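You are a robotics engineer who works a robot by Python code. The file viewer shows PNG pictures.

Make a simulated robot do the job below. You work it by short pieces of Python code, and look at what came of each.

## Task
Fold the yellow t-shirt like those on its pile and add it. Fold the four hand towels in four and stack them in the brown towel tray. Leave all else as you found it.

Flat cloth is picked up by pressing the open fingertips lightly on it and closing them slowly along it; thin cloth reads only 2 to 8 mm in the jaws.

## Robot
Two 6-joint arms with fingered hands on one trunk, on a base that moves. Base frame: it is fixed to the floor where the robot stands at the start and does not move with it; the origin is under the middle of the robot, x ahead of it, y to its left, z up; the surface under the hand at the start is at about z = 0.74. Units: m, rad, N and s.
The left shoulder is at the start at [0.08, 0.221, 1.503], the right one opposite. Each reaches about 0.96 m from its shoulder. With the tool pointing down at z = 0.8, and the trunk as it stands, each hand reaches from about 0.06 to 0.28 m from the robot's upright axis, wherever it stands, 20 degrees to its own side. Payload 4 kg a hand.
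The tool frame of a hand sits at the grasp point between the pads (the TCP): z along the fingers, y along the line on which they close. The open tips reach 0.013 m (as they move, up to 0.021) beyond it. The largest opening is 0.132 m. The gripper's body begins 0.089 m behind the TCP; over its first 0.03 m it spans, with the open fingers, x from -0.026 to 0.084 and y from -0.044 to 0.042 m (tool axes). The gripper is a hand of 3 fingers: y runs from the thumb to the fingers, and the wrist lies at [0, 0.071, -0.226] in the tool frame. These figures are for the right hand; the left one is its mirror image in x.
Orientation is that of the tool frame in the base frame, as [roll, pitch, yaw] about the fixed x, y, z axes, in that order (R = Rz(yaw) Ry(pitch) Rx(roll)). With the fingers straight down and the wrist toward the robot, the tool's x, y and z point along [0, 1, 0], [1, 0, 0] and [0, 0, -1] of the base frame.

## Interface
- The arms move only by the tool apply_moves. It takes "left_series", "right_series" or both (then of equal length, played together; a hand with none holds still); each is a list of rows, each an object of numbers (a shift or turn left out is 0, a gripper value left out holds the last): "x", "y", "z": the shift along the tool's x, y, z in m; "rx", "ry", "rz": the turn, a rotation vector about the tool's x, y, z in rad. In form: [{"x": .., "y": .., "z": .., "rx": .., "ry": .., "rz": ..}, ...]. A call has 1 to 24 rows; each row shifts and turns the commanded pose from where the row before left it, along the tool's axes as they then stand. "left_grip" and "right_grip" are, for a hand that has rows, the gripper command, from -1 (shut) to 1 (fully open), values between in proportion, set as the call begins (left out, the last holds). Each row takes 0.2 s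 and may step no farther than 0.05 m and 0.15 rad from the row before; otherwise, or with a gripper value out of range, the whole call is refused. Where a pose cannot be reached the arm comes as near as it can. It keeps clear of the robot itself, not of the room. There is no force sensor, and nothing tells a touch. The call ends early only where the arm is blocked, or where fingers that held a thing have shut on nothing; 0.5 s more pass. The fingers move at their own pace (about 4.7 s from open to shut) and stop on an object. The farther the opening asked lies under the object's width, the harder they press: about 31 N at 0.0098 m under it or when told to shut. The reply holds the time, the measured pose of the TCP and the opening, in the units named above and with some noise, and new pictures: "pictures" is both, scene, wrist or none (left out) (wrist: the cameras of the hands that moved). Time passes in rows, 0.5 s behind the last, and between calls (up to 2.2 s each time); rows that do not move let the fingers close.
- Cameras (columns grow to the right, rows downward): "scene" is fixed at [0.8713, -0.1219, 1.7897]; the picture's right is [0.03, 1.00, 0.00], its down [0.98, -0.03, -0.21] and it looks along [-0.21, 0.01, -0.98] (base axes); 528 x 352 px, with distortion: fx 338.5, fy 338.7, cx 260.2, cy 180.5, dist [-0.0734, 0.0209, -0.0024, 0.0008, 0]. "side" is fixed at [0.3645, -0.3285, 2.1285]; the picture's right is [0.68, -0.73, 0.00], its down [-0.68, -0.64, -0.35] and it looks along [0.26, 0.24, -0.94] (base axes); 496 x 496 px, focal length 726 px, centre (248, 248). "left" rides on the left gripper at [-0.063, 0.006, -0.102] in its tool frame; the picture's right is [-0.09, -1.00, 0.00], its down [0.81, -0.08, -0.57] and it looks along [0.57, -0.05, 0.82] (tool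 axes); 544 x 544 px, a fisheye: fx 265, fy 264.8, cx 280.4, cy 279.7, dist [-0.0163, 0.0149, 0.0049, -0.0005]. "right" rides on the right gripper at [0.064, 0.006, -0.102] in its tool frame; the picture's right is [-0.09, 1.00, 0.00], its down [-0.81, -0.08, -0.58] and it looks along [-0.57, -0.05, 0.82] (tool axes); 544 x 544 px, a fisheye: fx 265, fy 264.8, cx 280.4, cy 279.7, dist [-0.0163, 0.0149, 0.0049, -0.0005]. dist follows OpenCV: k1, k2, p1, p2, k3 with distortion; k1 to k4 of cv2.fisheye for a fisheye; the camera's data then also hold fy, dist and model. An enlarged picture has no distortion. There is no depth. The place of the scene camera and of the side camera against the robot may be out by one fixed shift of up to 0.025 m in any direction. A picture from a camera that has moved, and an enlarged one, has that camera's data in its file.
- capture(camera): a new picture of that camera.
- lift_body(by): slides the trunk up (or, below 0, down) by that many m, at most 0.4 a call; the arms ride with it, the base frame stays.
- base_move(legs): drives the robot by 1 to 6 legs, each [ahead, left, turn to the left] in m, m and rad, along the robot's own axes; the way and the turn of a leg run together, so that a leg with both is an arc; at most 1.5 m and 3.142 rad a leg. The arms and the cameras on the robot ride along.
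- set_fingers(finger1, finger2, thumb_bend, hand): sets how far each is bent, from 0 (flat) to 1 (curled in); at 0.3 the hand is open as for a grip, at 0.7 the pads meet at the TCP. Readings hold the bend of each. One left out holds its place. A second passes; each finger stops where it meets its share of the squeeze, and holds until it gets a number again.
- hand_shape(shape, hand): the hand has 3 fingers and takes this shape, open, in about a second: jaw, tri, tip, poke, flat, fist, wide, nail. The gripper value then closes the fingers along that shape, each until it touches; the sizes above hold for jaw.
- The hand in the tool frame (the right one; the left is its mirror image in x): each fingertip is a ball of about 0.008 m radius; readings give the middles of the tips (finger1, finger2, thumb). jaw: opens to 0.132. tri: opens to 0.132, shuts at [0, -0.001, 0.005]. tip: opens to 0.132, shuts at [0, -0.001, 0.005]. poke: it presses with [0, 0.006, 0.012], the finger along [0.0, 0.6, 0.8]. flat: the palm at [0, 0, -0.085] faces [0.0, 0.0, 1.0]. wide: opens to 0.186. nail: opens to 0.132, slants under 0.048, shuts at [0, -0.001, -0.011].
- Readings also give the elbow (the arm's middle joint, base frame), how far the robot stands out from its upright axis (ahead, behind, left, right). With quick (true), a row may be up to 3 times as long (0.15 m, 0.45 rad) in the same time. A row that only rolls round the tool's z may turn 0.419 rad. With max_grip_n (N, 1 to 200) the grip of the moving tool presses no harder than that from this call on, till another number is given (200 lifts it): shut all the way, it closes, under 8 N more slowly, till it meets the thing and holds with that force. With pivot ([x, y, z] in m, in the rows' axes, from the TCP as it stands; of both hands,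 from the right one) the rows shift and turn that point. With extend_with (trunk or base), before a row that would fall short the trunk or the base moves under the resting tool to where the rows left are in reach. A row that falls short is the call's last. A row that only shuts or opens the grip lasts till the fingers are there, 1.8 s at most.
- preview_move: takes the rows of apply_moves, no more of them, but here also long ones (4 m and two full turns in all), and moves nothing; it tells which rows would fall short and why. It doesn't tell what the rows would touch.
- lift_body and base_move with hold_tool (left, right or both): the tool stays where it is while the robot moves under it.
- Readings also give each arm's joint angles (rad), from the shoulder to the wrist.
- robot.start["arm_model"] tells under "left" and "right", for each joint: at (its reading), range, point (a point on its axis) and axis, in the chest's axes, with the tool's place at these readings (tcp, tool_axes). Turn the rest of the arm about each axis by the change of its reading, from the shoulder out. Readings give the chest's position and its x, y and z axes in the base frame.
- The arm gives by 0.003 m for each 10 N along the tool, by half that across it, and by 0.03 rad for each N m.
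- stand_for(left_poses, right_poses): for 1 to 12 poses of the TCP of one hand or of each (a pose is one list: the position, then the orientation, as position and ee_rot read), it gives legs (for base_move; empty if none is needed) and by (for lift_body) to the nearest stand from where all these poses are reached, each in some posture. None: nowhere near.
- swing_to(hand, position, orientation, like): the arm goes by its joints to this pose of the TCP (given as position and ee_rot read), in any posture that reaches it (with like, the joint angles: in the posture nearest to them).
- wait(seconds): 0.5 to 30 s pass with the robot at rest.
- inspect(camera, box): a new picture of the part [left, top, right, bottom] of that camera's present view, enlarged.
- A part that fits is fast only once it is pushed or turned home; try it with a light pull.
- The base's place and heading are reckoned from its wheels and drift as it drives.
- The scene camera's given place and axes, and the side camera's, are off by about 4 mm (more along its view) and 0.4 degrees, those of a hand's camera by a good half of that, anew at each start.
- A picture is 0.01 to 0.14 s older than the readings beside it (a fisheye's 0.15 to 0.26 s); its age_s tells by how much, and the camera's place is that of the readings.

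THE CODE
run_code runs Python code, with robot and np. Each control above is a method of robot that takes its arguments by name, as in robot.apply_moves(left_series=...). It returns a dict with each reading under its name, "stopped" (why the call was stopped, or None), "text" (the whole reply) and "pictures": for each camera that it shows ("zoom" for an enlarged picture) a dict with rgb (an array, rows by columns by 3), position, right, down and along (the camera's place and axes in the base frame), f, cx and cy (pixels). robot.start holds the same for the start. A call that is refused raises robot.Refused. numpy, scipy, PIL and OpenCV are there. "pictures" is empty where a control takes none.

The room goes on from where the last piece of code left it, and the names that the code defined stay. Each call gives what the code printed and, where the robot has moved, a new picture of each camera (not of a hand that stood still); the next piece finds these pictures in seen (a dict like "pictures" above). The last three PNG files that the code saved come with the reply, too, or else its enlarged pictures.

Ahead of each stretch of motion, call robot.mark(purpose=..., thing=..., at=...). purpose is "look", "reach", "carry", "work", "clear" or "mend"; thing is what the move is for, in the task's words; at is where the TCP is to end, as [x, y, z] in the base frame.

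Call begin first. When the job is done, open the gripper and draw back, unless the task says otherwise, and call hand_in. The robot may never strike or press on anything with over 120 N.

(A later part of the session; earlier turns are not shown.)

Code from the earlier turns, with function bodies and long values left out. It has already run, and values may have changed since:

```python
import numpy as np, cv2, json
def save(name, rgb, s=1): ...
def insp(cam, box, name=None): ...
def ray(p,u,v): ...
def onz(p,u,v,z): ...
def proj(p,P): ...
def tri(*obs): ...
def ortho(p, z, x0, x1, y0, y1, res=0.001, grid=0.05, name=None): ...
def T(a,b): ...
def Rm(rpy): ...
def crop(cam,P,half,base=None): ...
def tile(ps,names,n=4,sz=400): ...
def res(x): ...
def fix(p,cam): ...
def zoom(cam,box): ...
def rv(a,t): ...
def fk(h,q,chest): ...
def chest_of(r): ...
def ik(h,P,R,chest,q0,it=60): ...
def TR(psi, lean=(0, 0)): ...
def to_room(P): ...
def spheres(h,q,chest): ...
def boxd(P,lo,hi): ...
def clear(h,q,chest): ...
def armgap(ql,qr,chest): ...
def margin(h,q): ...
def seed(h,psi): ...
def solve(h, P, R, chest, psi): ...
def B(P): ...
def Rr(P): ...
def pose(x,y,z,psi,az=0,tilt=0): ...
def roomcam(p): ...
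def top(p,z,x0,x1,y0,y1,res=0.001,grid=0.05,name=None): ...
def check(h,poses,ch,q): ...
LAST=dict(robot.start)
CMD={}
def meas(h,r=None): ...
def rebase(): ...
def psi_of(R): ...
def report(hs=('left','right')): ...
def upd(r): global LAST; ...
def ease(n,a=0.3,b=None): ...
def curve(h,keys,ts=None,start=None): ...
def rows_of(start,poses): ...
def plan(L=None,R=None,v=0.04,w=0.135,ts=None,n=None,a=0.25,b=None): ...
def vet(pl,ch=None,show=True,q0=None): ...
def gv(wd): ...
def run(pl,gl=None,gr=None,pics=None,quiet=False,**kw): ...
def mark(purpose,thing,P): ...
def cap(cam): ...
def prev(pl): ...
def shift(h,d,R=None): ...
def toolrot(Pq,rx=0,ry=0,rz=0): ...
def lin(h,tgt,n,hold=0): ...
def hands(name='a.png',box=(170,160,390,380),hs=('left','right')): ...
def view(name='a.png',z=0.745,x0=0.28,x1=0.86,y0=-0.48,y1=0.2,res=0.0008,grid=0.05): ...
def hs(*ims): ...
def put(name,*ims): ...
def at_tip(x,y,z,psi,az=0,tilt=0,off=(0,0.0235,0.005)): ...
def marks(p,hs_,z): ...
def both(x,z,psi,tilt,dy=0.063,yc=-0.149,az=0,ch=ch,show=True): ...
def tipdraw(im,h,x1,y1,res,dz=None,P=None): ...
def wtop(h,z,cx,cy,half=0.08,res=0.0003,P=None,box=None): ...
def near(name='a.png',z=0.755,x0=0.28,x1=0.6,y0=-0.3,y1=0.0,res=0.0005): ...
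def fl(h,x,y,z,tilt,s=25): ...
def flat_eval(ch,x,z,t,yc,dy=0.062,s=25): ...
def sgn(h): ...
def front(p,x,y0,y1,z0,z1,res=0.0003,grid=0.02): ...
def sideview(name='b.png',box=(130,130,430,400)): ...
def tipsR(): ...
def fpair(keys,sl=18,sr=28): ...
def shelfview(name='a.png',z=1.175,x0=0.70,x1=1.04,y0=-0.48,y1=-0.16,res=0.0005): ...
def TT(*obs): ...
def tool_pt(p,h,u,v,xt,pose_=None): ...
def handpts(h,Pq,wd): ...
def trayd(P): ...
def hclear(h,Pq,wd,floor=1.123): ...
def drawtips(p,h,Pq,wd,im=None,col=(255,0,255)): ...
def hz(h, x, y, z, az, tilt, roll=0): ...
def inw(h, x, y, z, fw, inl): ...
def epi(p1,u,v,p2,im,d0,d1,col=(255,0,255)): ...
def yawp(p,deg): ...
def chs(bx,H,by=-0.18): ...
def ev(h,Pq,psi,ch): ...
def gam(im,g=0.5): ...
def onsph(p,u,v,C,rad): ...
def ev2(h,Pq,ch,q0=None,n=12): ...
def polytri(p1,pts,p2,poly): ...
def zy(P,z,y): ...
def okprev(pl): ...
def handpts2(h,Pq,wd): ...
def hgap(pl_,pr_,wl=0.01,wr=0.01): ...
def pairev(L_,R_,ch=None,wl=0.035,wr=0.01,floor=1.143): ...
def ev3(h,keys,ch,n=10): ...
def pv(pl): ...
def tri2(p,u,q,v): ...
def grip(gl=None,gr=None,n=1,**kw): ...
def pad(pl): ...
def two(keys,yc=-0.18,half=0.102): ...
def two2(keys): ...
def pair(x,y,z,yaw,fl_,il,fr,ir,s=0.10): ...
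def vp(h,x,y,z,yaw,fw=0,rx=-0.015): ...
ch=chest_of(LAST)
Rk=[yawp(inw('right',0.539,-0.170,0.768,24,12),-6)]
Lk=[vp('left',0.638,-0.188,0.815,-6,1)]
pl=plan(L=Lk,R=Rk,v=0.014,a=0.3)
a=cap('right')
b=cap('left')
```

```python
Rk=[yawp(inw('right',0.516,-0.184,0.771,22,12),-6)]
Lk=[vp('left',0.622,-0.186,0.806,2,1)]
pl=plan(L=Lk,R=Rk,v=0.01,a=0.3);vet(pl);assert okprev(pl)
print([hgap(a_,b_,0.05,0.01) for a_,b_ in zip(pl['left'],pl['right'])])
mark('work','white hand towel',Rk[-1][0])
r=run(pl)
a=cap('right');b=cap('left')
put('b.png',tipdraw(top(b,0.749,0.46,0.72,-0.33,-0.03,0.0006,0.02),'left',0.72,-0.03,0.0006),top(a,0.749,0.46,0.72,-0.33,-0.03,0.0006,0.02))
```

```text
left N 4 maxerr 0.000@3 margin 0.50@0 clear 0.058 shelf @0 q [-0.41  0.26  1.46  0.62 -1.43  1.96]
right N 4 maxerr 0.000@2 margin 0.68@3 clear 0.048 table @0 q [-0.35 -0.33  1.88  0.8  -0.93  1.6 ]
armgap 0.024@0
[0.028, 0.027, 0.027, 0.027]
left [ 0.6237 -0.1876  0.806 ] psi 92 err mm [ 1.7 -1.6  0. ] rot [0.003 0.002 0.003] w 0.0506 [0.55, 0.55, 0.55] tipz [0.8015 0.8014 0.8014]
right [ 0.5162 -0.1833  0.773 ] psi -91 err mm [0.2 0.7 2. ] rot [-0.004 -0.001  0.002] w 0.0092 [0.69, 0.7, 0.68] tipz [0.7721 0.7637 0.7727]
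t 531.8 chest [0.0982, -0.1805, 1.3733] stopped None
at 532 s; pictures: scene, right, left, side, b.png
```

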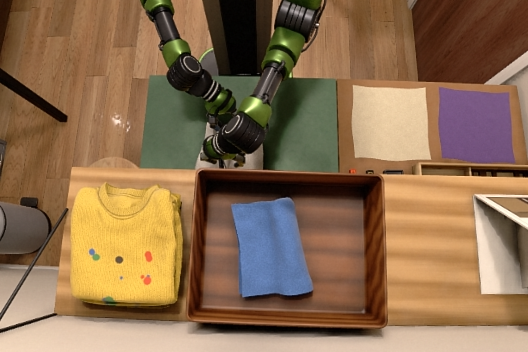

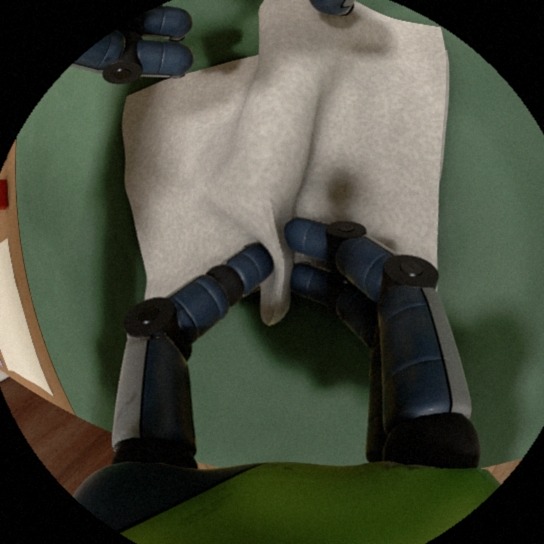

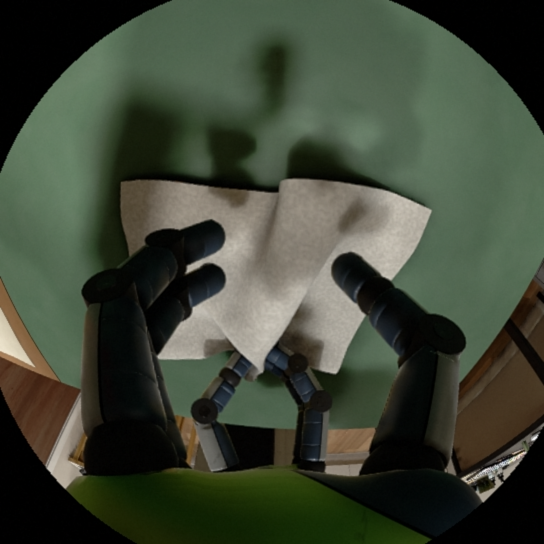

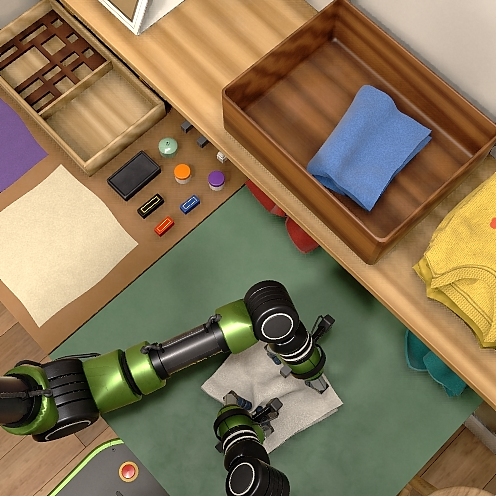

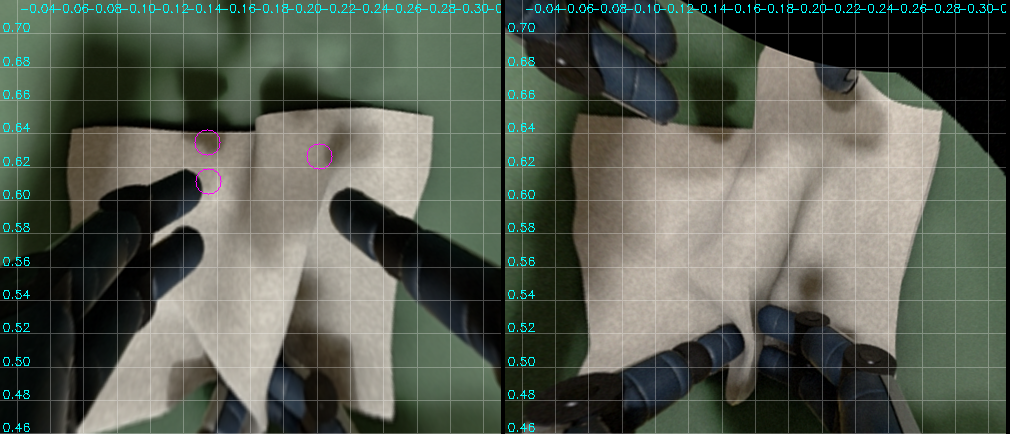

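```python
G=vp('left',0.6155,-0.1785,0.756,8,0.5)
pl=plan(L=[vp('left',0.6158,-0.179,0.787,8,0.5),G],v=0.013,a=0.25,b=0.4);vet(pl);assert okprev(pl)
print([hgap(a_,CMD['right'],0.045,0.01) for a_ in pl['left']])
mark('reach','white hand towel',G[0])
r=run(pl,gl=0.045)
a=cap('right');b=cap('left')
put('b.png',tipdraw(top(b,0.749,0.46,0.72,-0.33,-0.03,0.0006,0.02),'left',0.72,-0.03,0.0006),top(a,0.749,0.46,0.72,-0.33,-0.03,0.0006,0.02))
```

```text
left N 7 maxerr 0.000@5 margin 0.59@0 clear 0.047 table @6 q [-0.41  0.22  1.36  0.62 -1.27  1.97]
armgap 0.025@5
[0.026, 0.023, 0.02, 0.018, 0.018, 0.017, 0.017]
left [ 0.617  -0.1801  0.7593] psi 98 err mm [ 1.5 -1.6  3.3] rot [ 0.001 -0.003  0.006] w 0.0451 [0.56, 0.56, 0.56] tipz [0.7547 0.7546 0.755 ]
t 533.5 chest [0.0969, -0.1802, 1.3735] stopped None
at 534 s; pictures: scene, left, side, b.png
```

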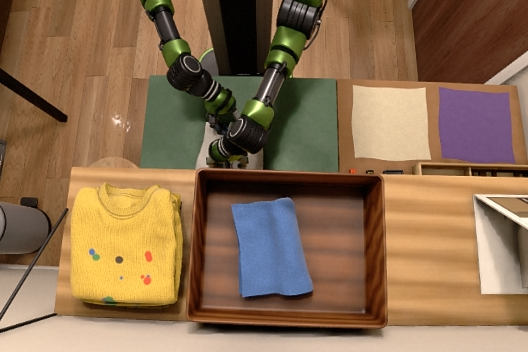

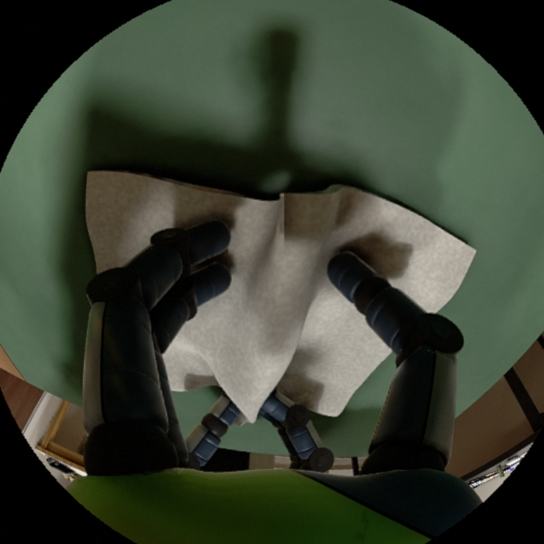

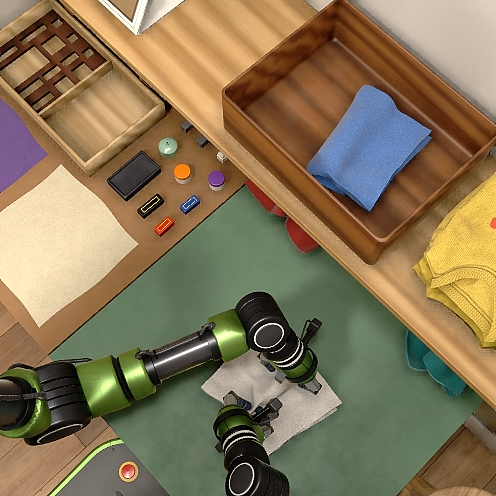

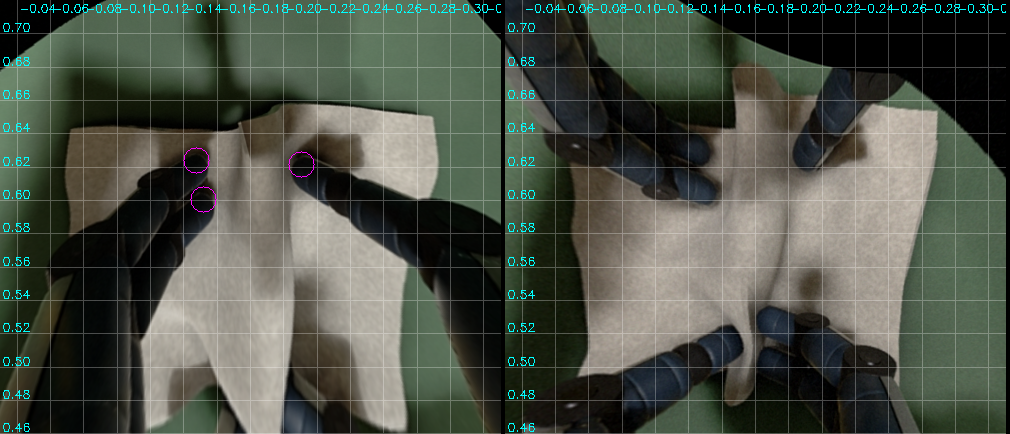

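```python
mark('work','white hand towel',G[0])
r=grip(gl=0.0,n=2)
a=insp('right',[120,0,420,330]);b=insp('left',[160,130,400,370]);put('a.png',gam(a['rgb'],0.7),gam(b['rgb'],0.7))
```

```text
left [ 0.6175 -0.1808  0.7584] psi 98 err mm [ 2.  -2.3  2.4] rot [-0.001 -0.005  0.004] w 0.0118 [0.7, 0.7, 0.66] tipz [0.755  0.7546 0.7558]
t 536.2 chest [0.0974, -0.1805, 1.3733] stopped None
at 536 s; pictures: scene, left, side, a.png
```

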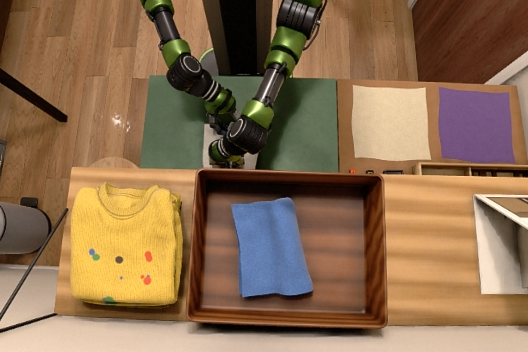

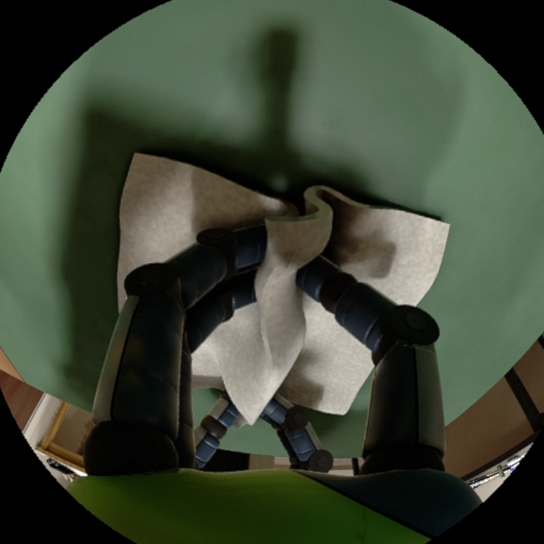

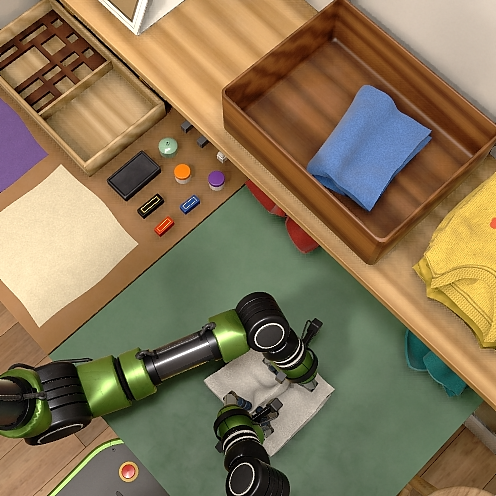

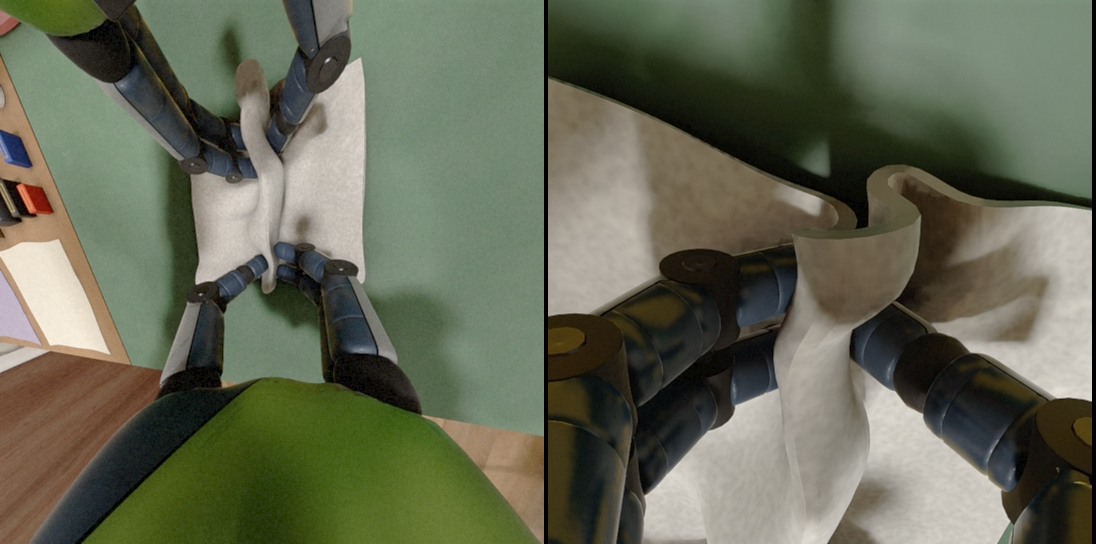

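```python
def pairs(keys,s=0.102,dz=0.015):
    L=[];R=[]
    for x,y,z,yaw,fl_,il,fr,ir in keys:
        a_,b_=pair(x,y,z,yaw,fl_,il,fr,ir,s)
        L.append((a_[0]-np.array([0,0,dz/2]),a_[1]));R.append((b_[0]+np.array([0,0,dz/2]),b_[1]))
    return dict(L=L,R=R)
ks=[(0.565,-0.18,0.83,1,3,10,18,17),(0.562,-0.172,0.93,2,7,28,14,30),(0.562,-0.15,1.08,5,10,44,11,44),(0.578,-0.13,1.26,8,11,52,10,50)]
pl=plan(**pairs(ks),v=0.036,a=0.3,b=0.3);Q=vet(pl);print(pv(pl))
print(min(hgap(a_,b_) for a_,b_ in zip(pl['left'],pl['right'])),min(hclear('left',a_,0.012)['tray'] for a_ in pl['left']))
```

```text
left N 21 maxerr 0.000@1 margin 0.44@11 clear 0.043 shelf @10 q [ 0.05  0.48  2.12  1.56 -1.53  2.42]
right N 21 maxerr 0.000@0 margin 0.21@15 clear 0.054 table @0 q [-0.05  0.44  2.34  1.61 -1.58  2.6 ]
armgap 0.023@1
ok
0.018 0.0408
at 536 s; pictures: scene, side
```

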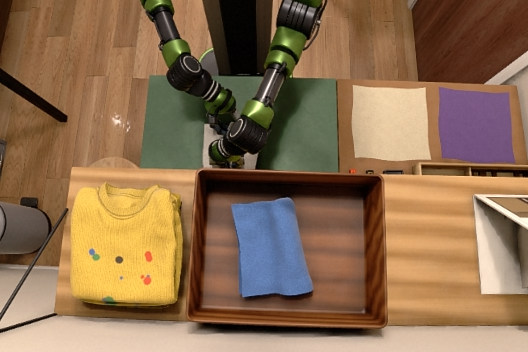

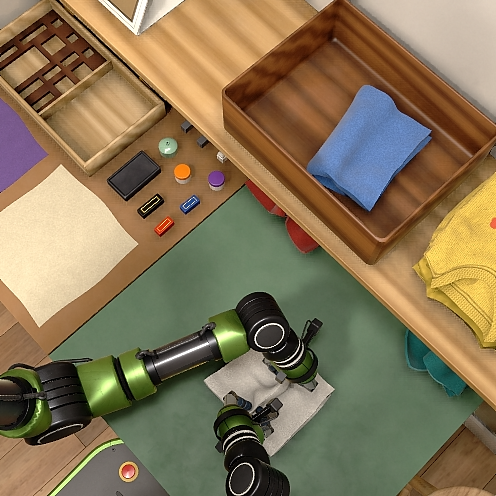

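```python
mark('carry','white hand towel',pl['left'][-1][0])
r=run(pl)
z1=zoom('scene',[180,40,290,150]); z2=zoom('side',[200,230,340,370]);a=cap('right');b=cap('left')
put('a.png',gam(z1['rgb'],0.8),z2['rgb'])
```

```text
left [ 0.6294 -0.1227  1.2525] psi 84 err mm [0.9 0.2 0. ] rot [ 0.002 -0.004  0.   ] w 0.0115 [0.71, 0.71, 0.66] tipz [1.2474 1.2429 1.2616]
right [ 0.5275 -0.1366  1.2693] psi -70 err mm [-0.   0.5  1.8] rot [-0.003  0.     0.002] w 0.0088 [0.7, 0.71, 0.68] tipz [1.263  1.2596 1.276 ]
t 541.5 chest [0.0996, -0.1799, 1.3733] stopped None
at 542 s; pictures: scene, right, left, side, a.png
```

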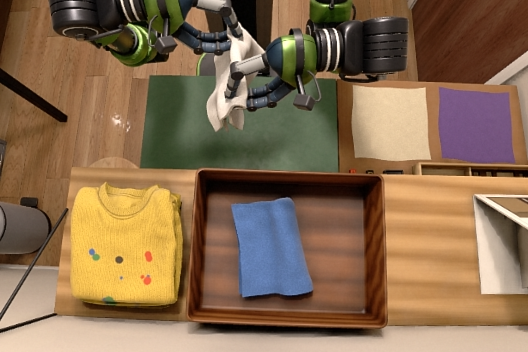

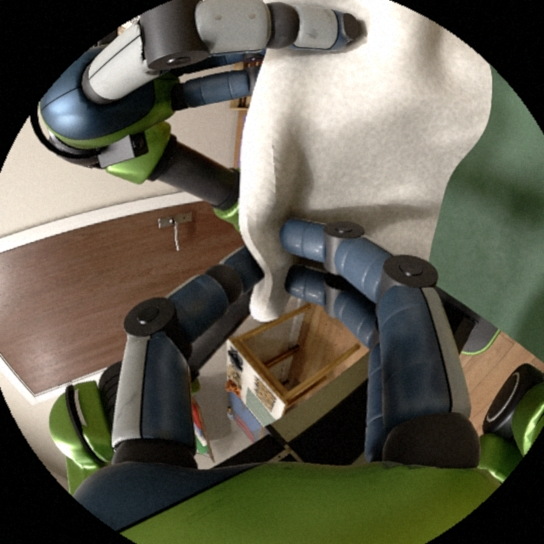

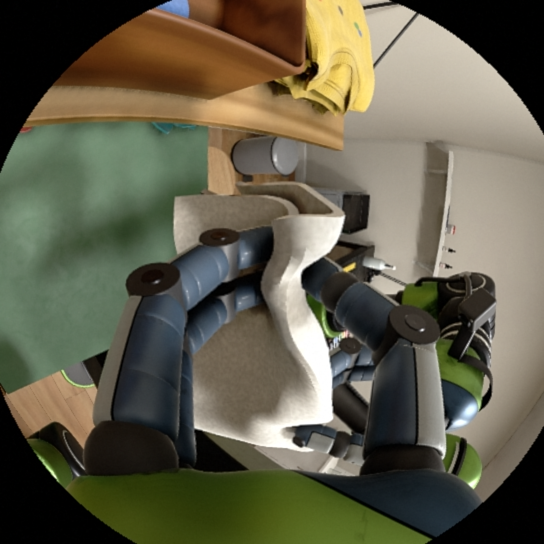

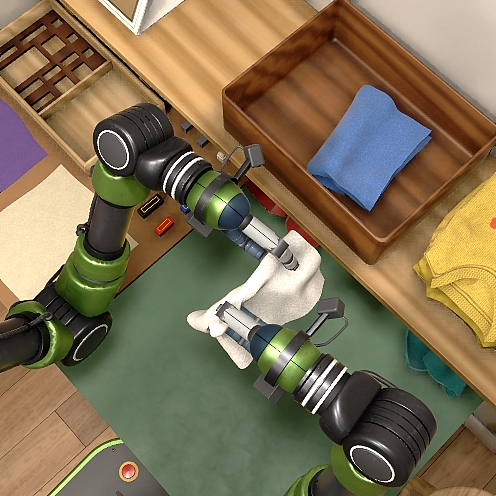

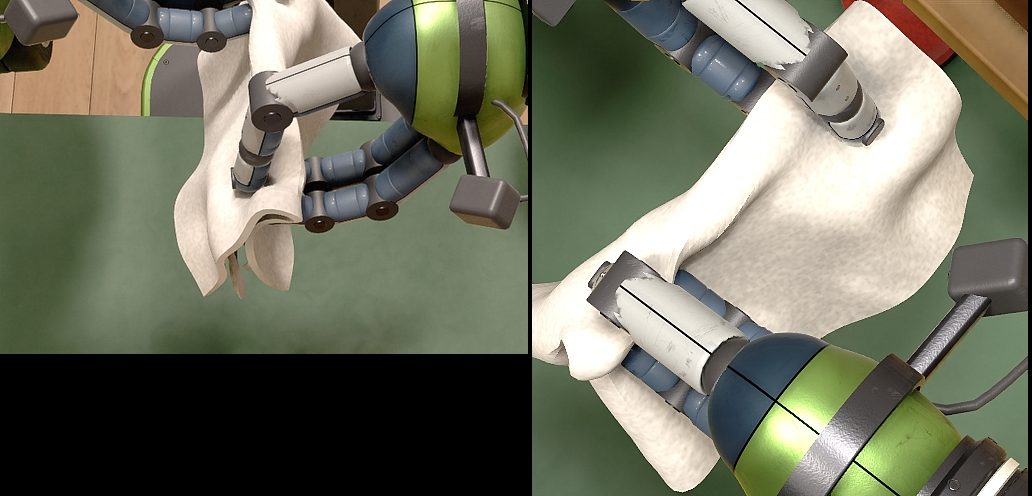

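```python
ch=chest_of(LAST)
for il,fr,ir in[(45,18,0),(45,22,-10),(40,20,8),(50,20,5),(50,25,-15)]:
    k=pairs([(0.880,-0.115,1.275,8,12,il,fr,ir)]);print(il,fr,ir,end=' ');pairev(k['L'][0],k['R'][0],ch,wl=0.012,wr=0.01,floor=1.152)
for il,fr,ir in[(45,18,0),(45,22,-10),(40,20,8),(50,20,5),(50,25,-15)]:
    k=pairs([(0.868,-0.02,1.185,8,12,il,fr,ir)]);print(il,fr,ir,end=' ');pairev(k['L'][0],k['R'][0],ch,wl=0.03,wr=0.03,floor=1.162)
```

```text
45 18 0 L e0.000 m0.50 c0.020 {'tray': 0.0469, 'floor': 0.0919} | R e0.000 m0.09 c0.093 {'tray': 0.0597, 'floor': 0.114} | hgap 0.051 armgap 0.056 [ 0.59  1.46 -1.51  1.68] [ 1.29  0.68 -1.92  2.05]
45 22 -10 L e0.000 m0.50 c0.020 {'tray': 0.0469, 'floor': 0.0919} | R e0.000 m0.06 c0.097 {'tray': 0.0604, 'floor': 0.1155} | hgap 0.048 armgap 0.049 [ 0.59  1.46 -1.51  1.68] [ 1.34  0.45 -1.95  2.  ]
40 20 8 L e0.000 m0.49 c0.020 {'tray': 0.0475, 'floor': 0.0925} | R e0.000 m0.15 c0.087 {'tray': 0.0587, 'floor': 0.112} | hgap 0.053 armgap 0.058 [ 0.63  1.36 -1.51  1.73] [ 1.35  0.83 -1.86  2.04]
50 20 5 L e0.000 m0.50 c0.019 {'tray': 0.0464, 'floor': 0.0914} | R e0.000 m0.13 c0.089 {'tray': 0.0591, 'floor': 0.1127} | hgap 0.059 armgap 0.065 [ 0.54  1.55 -1.51  1.62] [ 1.35  0.77 -1.88  2.04]
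50 25 -15 L e0.000 m0.50 c0.019 {'tray': 0.0464, 'floor': 0.0914} | R e0.000 m0.06 c0.099 {'tray': 0.0607, 'floor': 0.1151} | hgap 0.051 armgap 0.056 [ 0.54  1.55 -1.51  1.62] [ 1.37  0.33 -1.94  1.97]
45 18 0 L e0.000 m0.38 c0.008 {'tray': 0.017, 'floor': -0.0144} | R e0.000 m0.30 c0.031 {'tray': 0.0369, 'floor': 0.014} | hgap 0.049 armgap 0.056 [ 0.49  1.49 -1.62  1.49] [ 1.22  0.57 -1.7   2.02]
45 22 -10 L e0.000 m0.38 c0.008 {'tray': 0.017, 'floor': -0.0144} | R e0.000 m0.29 c0.026 {'tray': 0.0322, 'floor': 0.0142} | hgap 0.048 armgap 0.049 [ 0.49  1.49 -1.62  1.49] [ 1.23  0.35 -1.72  2.01]
40 20 8 L e0.000 m0.39 c0.011 {'tray': 0.0296, 'floor': -0.0132} | R e0.000 m0.35 c0.029 {'tray': 0.035, 'floor': 0.0107} | hgap 0.051 armgap 0.058 [ 0.59  1.4  -1.61  1.56] [ 1.29  0.71 -1.66  2.  ]
50 20 5 L e0.000 m0.23 c-0.005 {'tray': 0.0043, 'floor': -0.0154} | R e0.000 m0.34 c0.029 {'tray': 0.035, 'floor': 0.0118} | hgap 0.057 armgap 0.065 [ 0.26  1.57 -1.64  1.35] [ 1.28  0.65 -1.67  2.  ]
50 25 -15 L e0.000 m0.23 c-0.005 {'tray': 0.0043, 'floor': -0.0154} | R e0.000 m0.30 c0.021 {'tray': 0.0284, 'floor': 0.0127} | hgap 0.05 armgap 0.056 [ 0.26  1.57 -1.64  1.35] [ 1.25  0.23 -1.71  2.  ]
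at 542 s; pictures: none, as the robot has not moved
```

```python
ks=[(0.625,-0.124,1.345,8,11,52,12,48),(0.72,-0.118,1.362,8,11,50,16,38),(0.83,-0.115,1.352,8,12,47,19,24),(0.880,-0.115,1.282,8,12,43,20,6)]
pl=plan(**pairs(ks),v=0.034,a=0.25,b=0.4);Q=vet(pl);print(pv(pl))
print(min(hgap(a_,b_) for a_,b_ in zip(pl['left'],pl['right'])),min(hclear('left',a_,0.012)['tray'] for a_ in pl['left']))
print(np.round([Rr(p[0]) for p in pl['right']],3))
```

```text
left N 20 maxerr 0.000@18 margin 0.43@0 clear 0.020 wall @19 q [ 0.01  1.3   0.61  1.42 -1.51  1.71]
right N 20 maxerr 0.000@1 margin 0.13@17 clear 0.095 trayR @19 q [-0.23  1.13  1.34  0.8  -1.88  2.05]
armgap 0.060@18
ok
0.054 0.0516
[[ 0.528 -0.137  1.271]
 [ 0.531 -0.136  1.282]
 [ 0.536 -0.135  1.299]
 [ 0.546 -0.134  1.321]
 [ 0.561 -0.132  1.343]
 [ 0.581 -0.131  1.355]
 [ 0.608 -0.129  1.363]
 [ 0.641 -0.127  1.368]
 [ 0.673 -0.125  1.369]
 [ 0.705 -0.124  1.368]
 [ 0.738 -0.123  1.366]
 [ 0.767 -0.122  1.362]
 [ 0.787 -0.122  1.357]
 [ 0.802 -0.122  1.345]
 [ 0.812 -0.122  1.331]
 [ 0.82  -0.122  1.317]
 [ 0.825 -0.122  1.305]
 [ 0.828 -0.122  1.297]
 [ 0.829 -0.122  1.291]
 [ 0.829 -0.122  1.289]]
at 542 s; pictures: scene, side
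```

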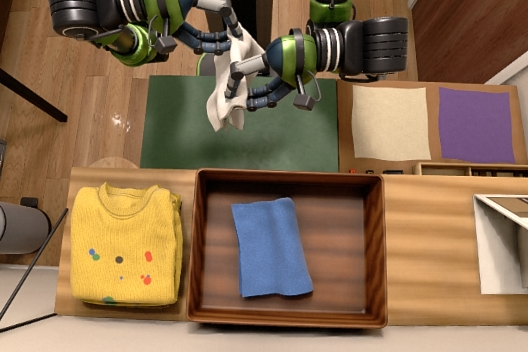

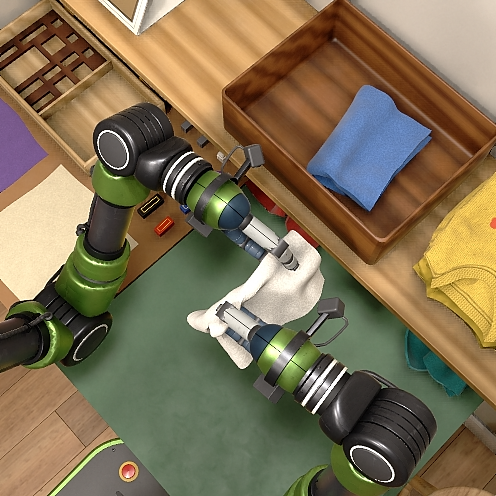

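```python
mark('carry','white hand towel',pl['left'][-1][0])
r=run(pl)
z1=zoom('scene',[190,185,320,320]); z2=zoom('side',[310,50,470,230]);a=cap('right');b=cap('left')
put('a.png',gam(z1['rgb'],0.8),z2['rgb'])
```

```text
left [ 0.9315 -0.1079  1.2747] psi 87 err mm [1.  0.  0.2] rot [ 0.001 -0.001 -0.002] w 0.0113 [0.71, 0.71, 0.66] tipz [1.2703 1.2646 1.282 ]
right [ 0.8282 -0.1203  1.2919] psi -80 err mm [-1.3  1.8  2.4] rot [0.005 0.001 0.005] w 0.0085 [0.69, 0.7, 0.68] tipz [1.2905 1.2837 1.2901]
t 547.0 chest [0.1019, -0.1795, 1.3733] stopped None
at 547 s; pictures: scene, right, left, side, a.png
```

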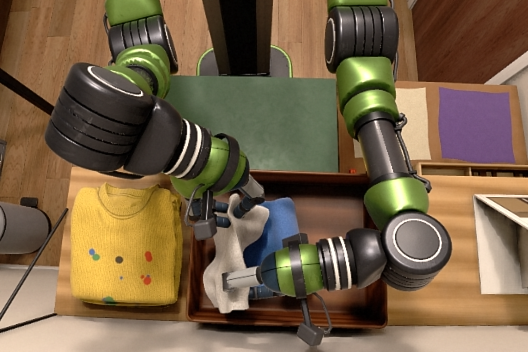

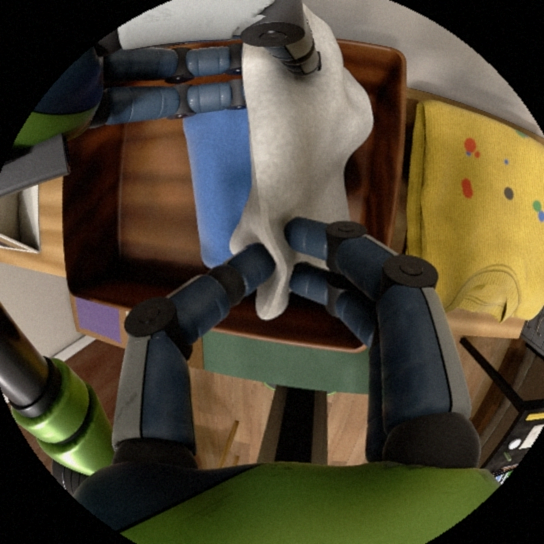

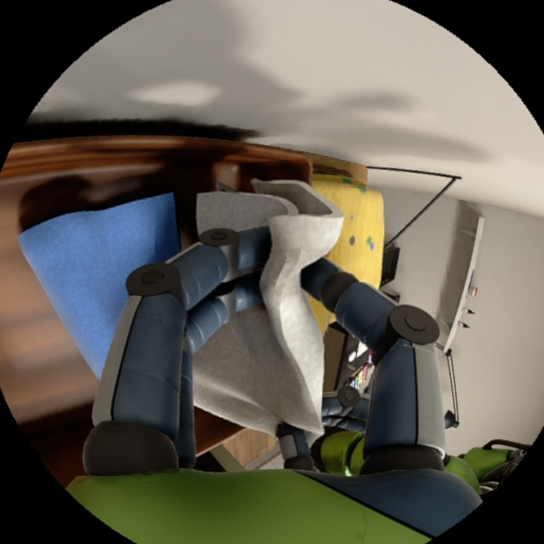

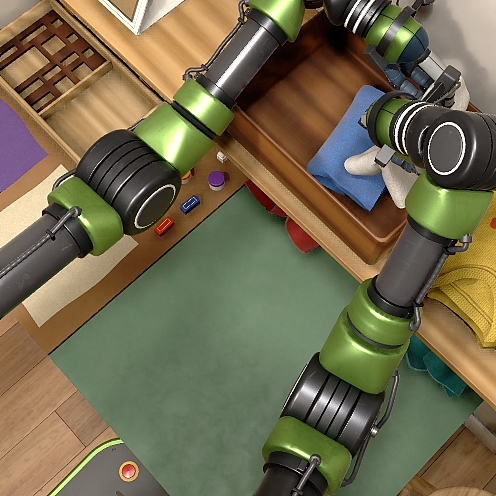

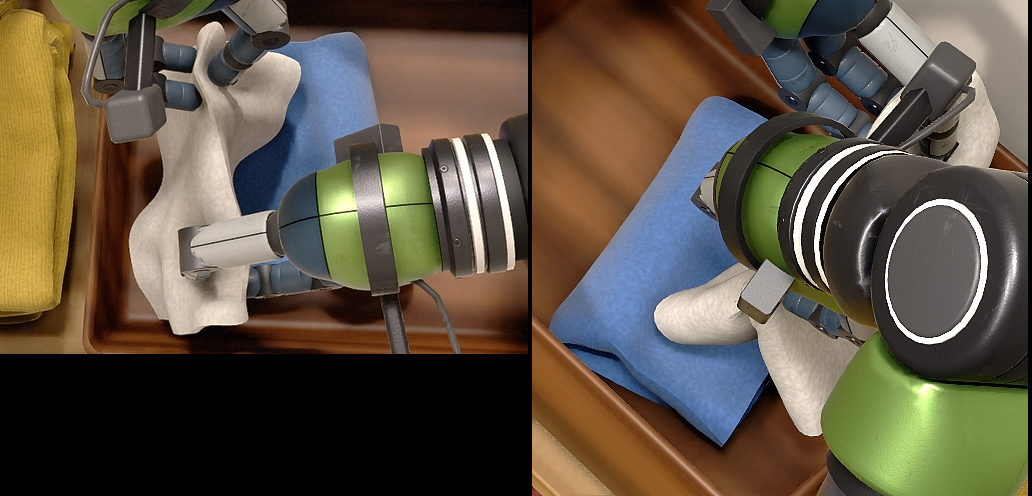

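```python
print('near +y corner',tri2(z1,(299,68),z2,(124,314)))
print('near -y corner',tri2(z1,(160,58),z2,(275,432)))
print('right TCP',np.round(Rr(CMD['right'][0]),3))
for H in(1.373,1.45,1.52):
    c2=chs(0.1019,H)
    for fr,ir in[(20,-10),(20,-25),(20,-40),(30,-25),(30,-40),(40,-40)]:
        k=pairs([(0.880,-0.115,1.262,8,12,43,fr,ir)]);print(H,fr,ir,end=' ');pairev(k['L'][0],k['R'][0],c2,wl=0.012,wr=0.01,floor=1.152)
```

```text
near +y corner (array([ 0.8138, -0.067 ,  1.1841]), np.float64(0.001711296752085071))
near -y corner (array([ 0.8127, -0.1639,  1.1969]), np.float64(0.0069473035112637745))
right TCP [ 0.829 -0.122  1.289]
1.373 20 -10 L e0.000 m0.50 c0.020 {'tray': 0.0405, 'floor': 0.0791} | R e0.000 m0.06 c0.086 {'tray': 0.0514, 'floor': 0.1028} | hgap 0.042 armgap 0.043 [ 0.64  1.42 -1.51  1.7 ] [ 1.32  0.46 -1.95  2.01]
1.373 20 -25 L e0.000 m0.50 c0.020 {'tray': 0.0405, 'floor': 0.0791} | R e0.000 m0.03 c0.085 {'tray': 0.0534, 'floor': 0.1001} | hgap 0.021 armgap 0.024 [ 0.64  1.42 -1.51  1.7 ] [ 1.22  0.15 -1.98  1.95]
1.373 20 -40 L e0.000 m0.50 c0.020 {'tray': 0.0405, 'floor': 0.0791} | R e0.000 m0.04 c0.076 {'tray': 0.0562, 'floor': 0.098} | hgap 0.002 armgap 0.001 [ 0.64  1.42 -1.51  1.7 ] [ 1.07 -0.15 -1.96  1.92]
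1.373 30 -25 L e0.000 m0.50 c0.020 {'tray': 0.0405, 'floor': 0.0791} | R e0.000 m0.10 c0.079 {'tray': 0.0522, 'floor': 0.1008} | hgap 0.038 armgap 0.040 [ 0.64  1.42 -1.51  1.7 ] [ 1.42  0.08 -1.91  1.91]
1.373 30 -40 L e0.000 m0.50 c0.020 {'tray': 0.0405, 'floor': 0.0791} | R e0.000 m0.12 c0.072 {'tray': 0.0546, 'floor': 0.0989} | hgap 0.021 armgap 0.017 [ 0.64  1.42 -1.51  1.7 ] [ 1.27 -0.23 -1.89  1.9 ]
1.373 40 -40 L e0.000 m0.50 c0.020 {'tray': 0.0405, 'floor': 0.0791} | R e0.000 m0.23 c0.066 {'tray': 0.0532, 'floor': 0.1002} | hgap 0.034 armgap 0.034 [ 0.64  1.42 -1.51  1.7 ] [ 1.43 -0.3  -1.78  1.88]
1.45 20 -10 L e0.000 m0.52 c0.020 {'tray': 0.0405, 'floor': 0.0791} | R e0.000 m0.15 c0.086 {'tray': 0.0514, 'floor': 0.1028} | hgap 0.042 armgap 0.043 [ 0.58  1.43 -1.49  1.56] [ 1.37  0.45 -1.86  1.96]
1.45 20 -25 L e0.000 m0.52 c0.020 {'tray': 0.0405, 'floor': 0.0791} | R e0.000 m0.12 c0.085 {'tray': 0.0534, 'floor': 0.1001} | hgap 0.021 armgap 0.024 [ 0.58  1.43 -1.49  1.56] [ 1.28  0.14 -1.89  1.94]
1.45 20 -40 L e0.000 m0.52 c0.020 {'tray': 0.0405, 'floor': 0.0791} | R e0.000 m0.13 c0.077 {'tray': 0.0562, 'floor': 0.098} | hgap 0.002 armgap 0.001 [ 0.58  1.43 -1.49  1.56] [ 1.12 -0.15 -1.87  1.93]
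1.45 30 -25 L e0.000 m0.52 c0.020 {'tray': 0.0405, 'floor': 0.0791} | R e0.000 m0.21 c0.079 {'tray': 0.0522, 'floor': 0.1008} | hgap 0.038 armgap 0.040 [ 0.58  1.43 -1.49  1.56] [ 1.46  0.07 -1.8   1.9 ]
1.45 30 -40 L e0.000 m0.52 c0.020 {'tray': 0.0405, 'floor': 0.0791} | R e0.000 m0.22 c0.072 {'tray': 0.0546, 'floor': 0.0989} | hgap 0.021 armgap 0.017 [ 0.58  1.43 -1.49  1.56] [ 1.31 -0.22 -1.78  1.92]
1.45 40 -40 L e0.000 m0.52 c0.020 {'tray': 0.0405, 'floor': 0.0791} | R e0.000 m0.35 c0.066 {'tray': 0.0532, 'floor': 0.1002} | hgap 0.034 armgap 0.034 [ 0.58  1.43 -1.49  1.56] [ 1.45 -0.3  -1.66  1.92]
1.52 20 -10 L e0.000 m0.26 c0.020 {'tray': 0.0405, 'floor': 0.0791} | R e0.000 m0.25 c0.086 {'tray': 0.0514, 'floor': 0.1028} | hgap 0.042 armgap 0.043 [ 0.3   1.46 -1.46  1.32] [ 1.37  0.44 -1.76  1.91]
1.52 20 -25 L e0.000 m0.26 c0.020 {'tray': 0.0405, 'floor': 0.0791} | R e0.000 m0.23 c0.085 {'tray': 0.0534, 'floor': 0.1001} | hgap 0.021 armgap 0.024 [ 0.3   1.46 -1.46  1.32] [ 1.28  0.14 -1.78  1.92]
1.52 20 -40 L e0.000 m0.26 c0.020 {'tray': 0.0405, 'floor': 0.0791} | R e0.000 m0.25 c0.077 {'tray': 0.0562, 'floor': 0.098} | hgap 0.002 armgap 0.001 [ 0.3   1.46 -1.46  1.32] [ 1.11 -0.14 -1.76  1.95]
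1.52 30 -25 L e0.000 m0.26 c0.020 {'tray': 0.0405, 'floor': 0.0791} | R e0.000 m0.33 c0.079 {'tray': 0.0522, 'floor': 0.1008} | hgap 0.038 armgap 0.040 [ 0.3   1.46 -1.46  1.32] [ 1.45  0.07 -1.67  1.89]
1.52 30 -40 L e0.000 m0.26 c0.020 {'tray': 0.0405, 'floor': 0.0791} | R e0.000 m0.34 c0.072 {'tray': 0.0546, 'floor': 0.0989} | hgap 0.021 armgap 0.017 [ 0.3   1.46 -1.46  1.32] [ 1.29 -0.22 -1.66  1.95]
1.52 40 -40 L e0.000 m0.26 c0.020 {'tray': 0.0405, 'floor': 0.0791} | R e0.000 m0.47 c0.066 {'tray': 0.0532, 'floor': 0.1002} | hgap 0.034 armgap 0.018 [ 0.3   1.46 -1.46  1.32] [ 1.42 -0.3  -1.53  1.96]
at 547 s; pictures: none, as the robot has not moved
```

```python
k=pairs([(0.879,-0.102,1.281,8,12,45,30,-34)],dz=0.02)
pl=plan(**k,w=0.12,a=0.3);Q=vet(pl);print(pv(pl));print(min(hgap(a_,b_) for a_,b_ in zip(pl['left'],pl['right'])))
assert okprev(pl)
mark('carry','white hand towel',pl['left'][-1][0])
r=run(pl)
z1=zoom('scene',[190,185,320,320]); z2=zoom('side',[310,70,470,250]);a=cap('right');b=cap('left')
put('a.png',gam(z1['rgb'],0.8),z2['rgb'])
```

```text
left N 9 maxerr 0.000@5 margin 0.48@8 clear 0.020 wall @0 q [ 0.03  1.28  0.62  1.46 -1.53  1.7 ]
right N 9 maxerr 0.000@0 margin 0.07@4 clear 0.093 trayF @8 q [-0.53  1.14  1.29 -0.12 -1.91  1.91]
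armgap 0.033@8
ok
0.032
left [ 0.93   -0.0941  1.2718] psi 87 err mm [0.5 0.8 0.8] rot [0.003 0.002 0.006] w 0.0113 [0.71, 0.71, 0.66] tipz [1.2673 1.2616 1.2795]
right [ 0.8269 -0.1075  1.2938] psi -101 err mm [-1.6  1.6  2.8] rot [-0.003  0.     0.002] w 0.0079 [0.68, 0.67, 0.68] tipz [1.3009 1.2909 1.2894]
t 549.4 chest [0.1017, -0.1788, 1.3733] stopped None
at 550 s; pictures: scene, right, left, side, a.png
```

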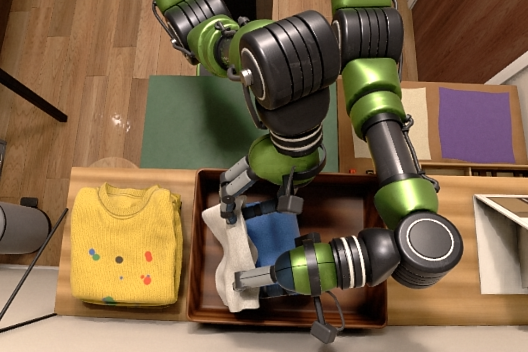

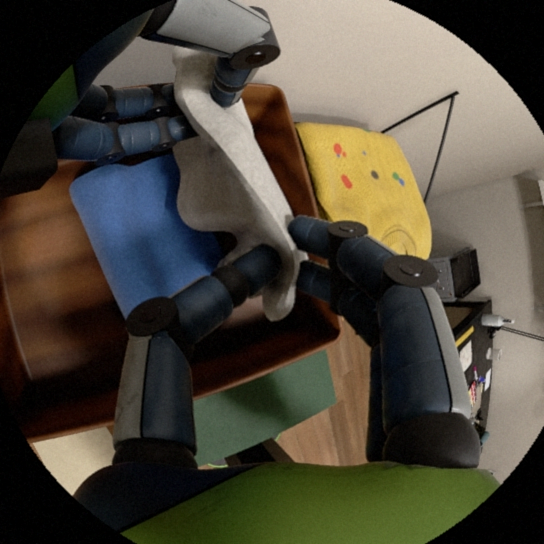

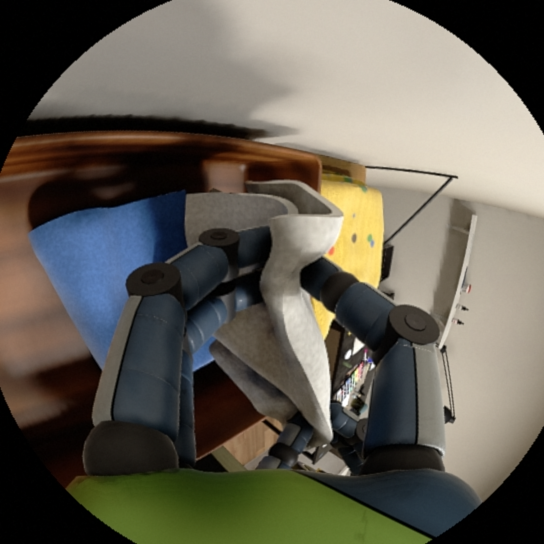

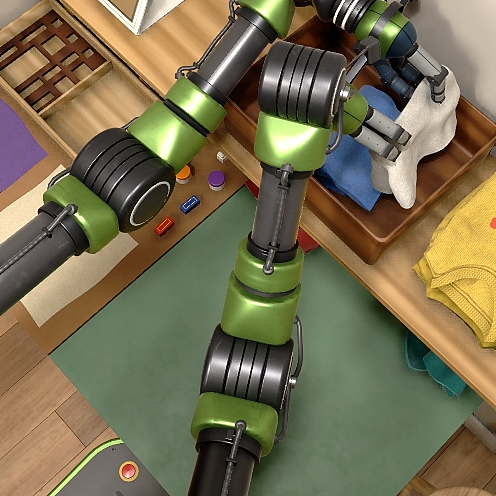

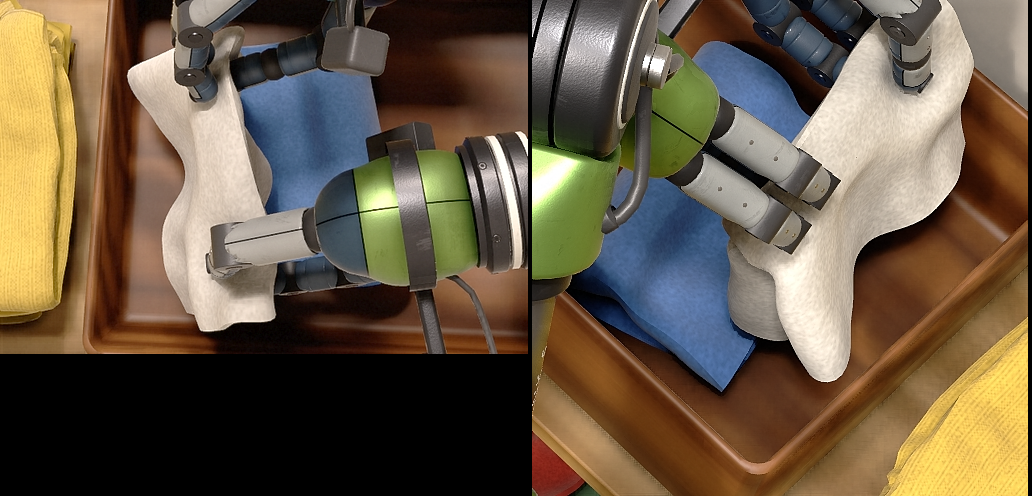

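```python
a=insp('right',[130,90,330,330]);b=insp('left',[150,150,370,460]);put('a.png',gam(a['rgb'],0.65),gam(b['rgb'],0.65))
ims=[]
for z in(1.175,):
    ims+= [top(gamp,z,0.76,1.0,-0.2,0.04,0.0005,0.02) for gamp in(dict(a,rgb=gam(a['rgb'],0.65)),dict(b,rgb=gam(b['rgb'],0.65)))]
put('b.png',*ims)
```

```text
at 550 s; pictures: a.png, b.png
```

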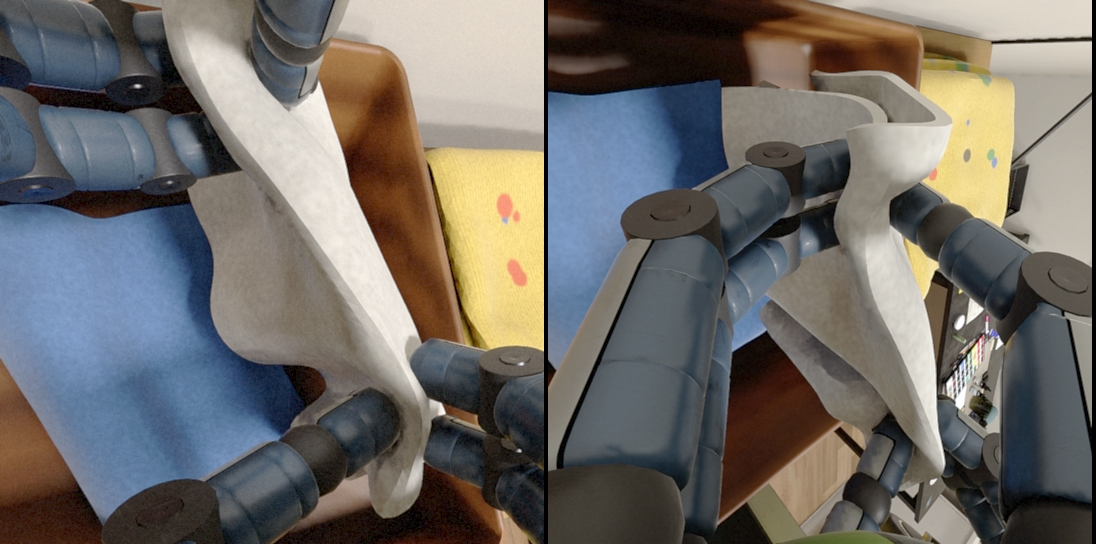

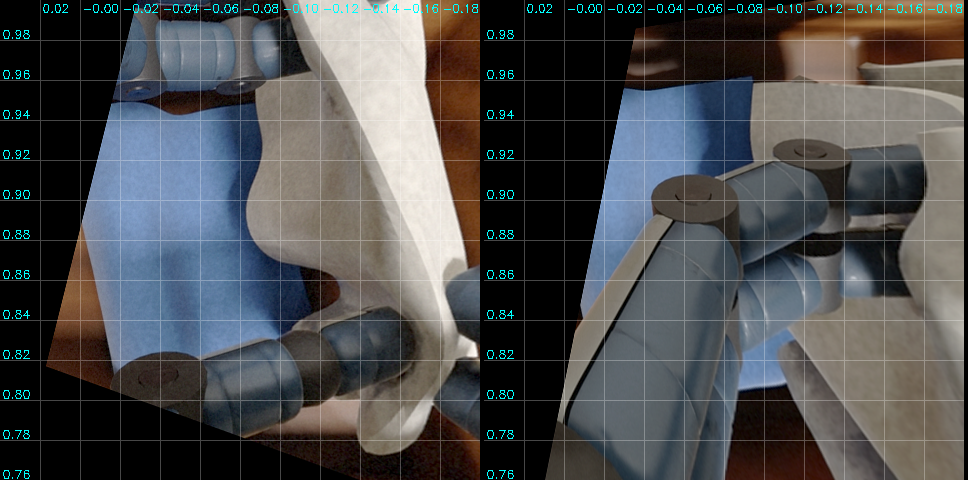

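```python
def arcp(h,A,L,th,slack,fw,il,yaw=8,az=97,off=0.0):
    t=np.radians(th);r_=L-slack;d=r_*np.sin(t)+off
    return yawp(inw(h,A[0]+d*np.cos(np.radians(az)),A[1]+d*np.sin(np.radians(az)),A[2]+r_*np.cos(t),fw,il),yaw)
AF=(0.9335,-0.117,1.151);AN=(0.8315,-0.131,1.151);LF=0.095;LN=0.119
seq=[(-2,-0.008,0),(2,0.000,0),(12,0.004,0),(25,0.006,0),(40,0.006,0)]
Lk=[arcp('left',AF,LF,t,s,12,45,off=-0.004) for t,s,_ in seq]
Rk=[arcp('right',AN,LN,t,s,29,-34,off=0.003) for t,s,_ in seq]
pl=plan(L=Lk,R=Rk,ts=[1.6,2.3,3.2,4.2,5.4],v=0.012,a=0.15,b=0.2);Q=vet(pl);print(pv(pl));print(min(hgap(a_,b_) for a_,b_ in zip(pl['left'],pl['right'])))
print(np.round([np.r_[Rr(p[0]),Rr(q[0]),np.linalg.norm(p[0]-q[0])] for p,q in zip(pl['left'],pl['right'])],3))
for il,ir in[(45,-34),(40,-30),(36,-25)]:
    pairev(arcp('left',AF,LF,64,0.002,12,il),arcp('right',AN,LN,70,0.003,27,ir),wl=0.03,wr=0.03,floor=1.16)
```

```text
left N 15 maxerr 0.000@2 margin 0.45@14 clear 0.016 wall @4 q [ 0.07  1.22  0.59  1.48 -1.56  1.61]
right N 15 maxerr 0.000@9 margin 0.08@3 clear 0.046 trayF @14 q [-0.6   1.11  1.17 -0.15 -1.78  1.98]
armgap 0.021@14
ok
0.024
[[ 0.93  -0.098  1.27   0.829 -0.112  1.29   0.104]
 [ 0.932 -0.108  1.267  0.83  -0.12   1.288  0.105]
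 [ 0.933 -0.118  1.262  0.831 -0.128  1.285  0.105]
 [ 0.934 -0.123  1.258  0.832 -0.132  1.281  0.106]
 [ 0.934 -0.124  1.253  0.832 -0.132  1.277  0.106]
 [ 0.934 -0.12   1.248  0.831 -0.127  1.272  0.106]
 [ 0.933 -0.114  1.244  0.83  -0.119  1.268  0.106]
 [ 0.932 -0.106  1.241  0.829 -0.109  1.265  0.106]
 [ 0.931 -0.098  1.238  0.828 -0.099  1.261  0.106]
 [ 0.93  -0.09   1.235  0.826 -0.088  1.257  0.106]
 [ 0.929 -0.082  1.231  0.825 -0.078  1.252  0.106]
 [ 0.928 -0.074  1.226  0.824 -0.069  1.247  0.107]
 [ 0.928 -0.069  1.222  0.823 -0.062  1.242  0.107]
 [ 0.927 -0.065  1.22   0.822 -0.057  1.239  0.107]
 [ 0.927 -0.064  1.219  0.822 -0.056  1.238  0.107]]
L e0.000 m0.41 c0.008 {'tray': 0.0299, 'floor': 0.0019} | R e0.000 m0.33 c0.006 {'tray': 0.0126, 'floor': 0.0075} | hgap 0.008 armgap 0.008 [ 0.55  1.49 -1.6   1.54] [ 1.04 -0.15 -1.68  2.04]
L e0.000 m0.42 c0.014 {'tray': 0.0419, 'floor': 0.0031} | R e0.000 m0.32 c0.009 {'tray': 0.0152, 'floor': 0.0086} | hgap 0.005 armgap 0.006 [ 0.63  1.4  -1.59  1.61] [ 1.1  -0.07 -1.69  2.03]
L e0.000 m0.42 c0.021 {'tray': 0.0436, 'floor': 0.0041} | R e0.000 m0.31 c0.012 {'tray': 0.0185, 'floor': 0.01} | hgap 0.004 armgap 0.006 [ 0.67  1.33 -1.59  1.65] [ 1.17  0.02 -1.69  2.02]
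at 550 s; pictures: scene, side
```

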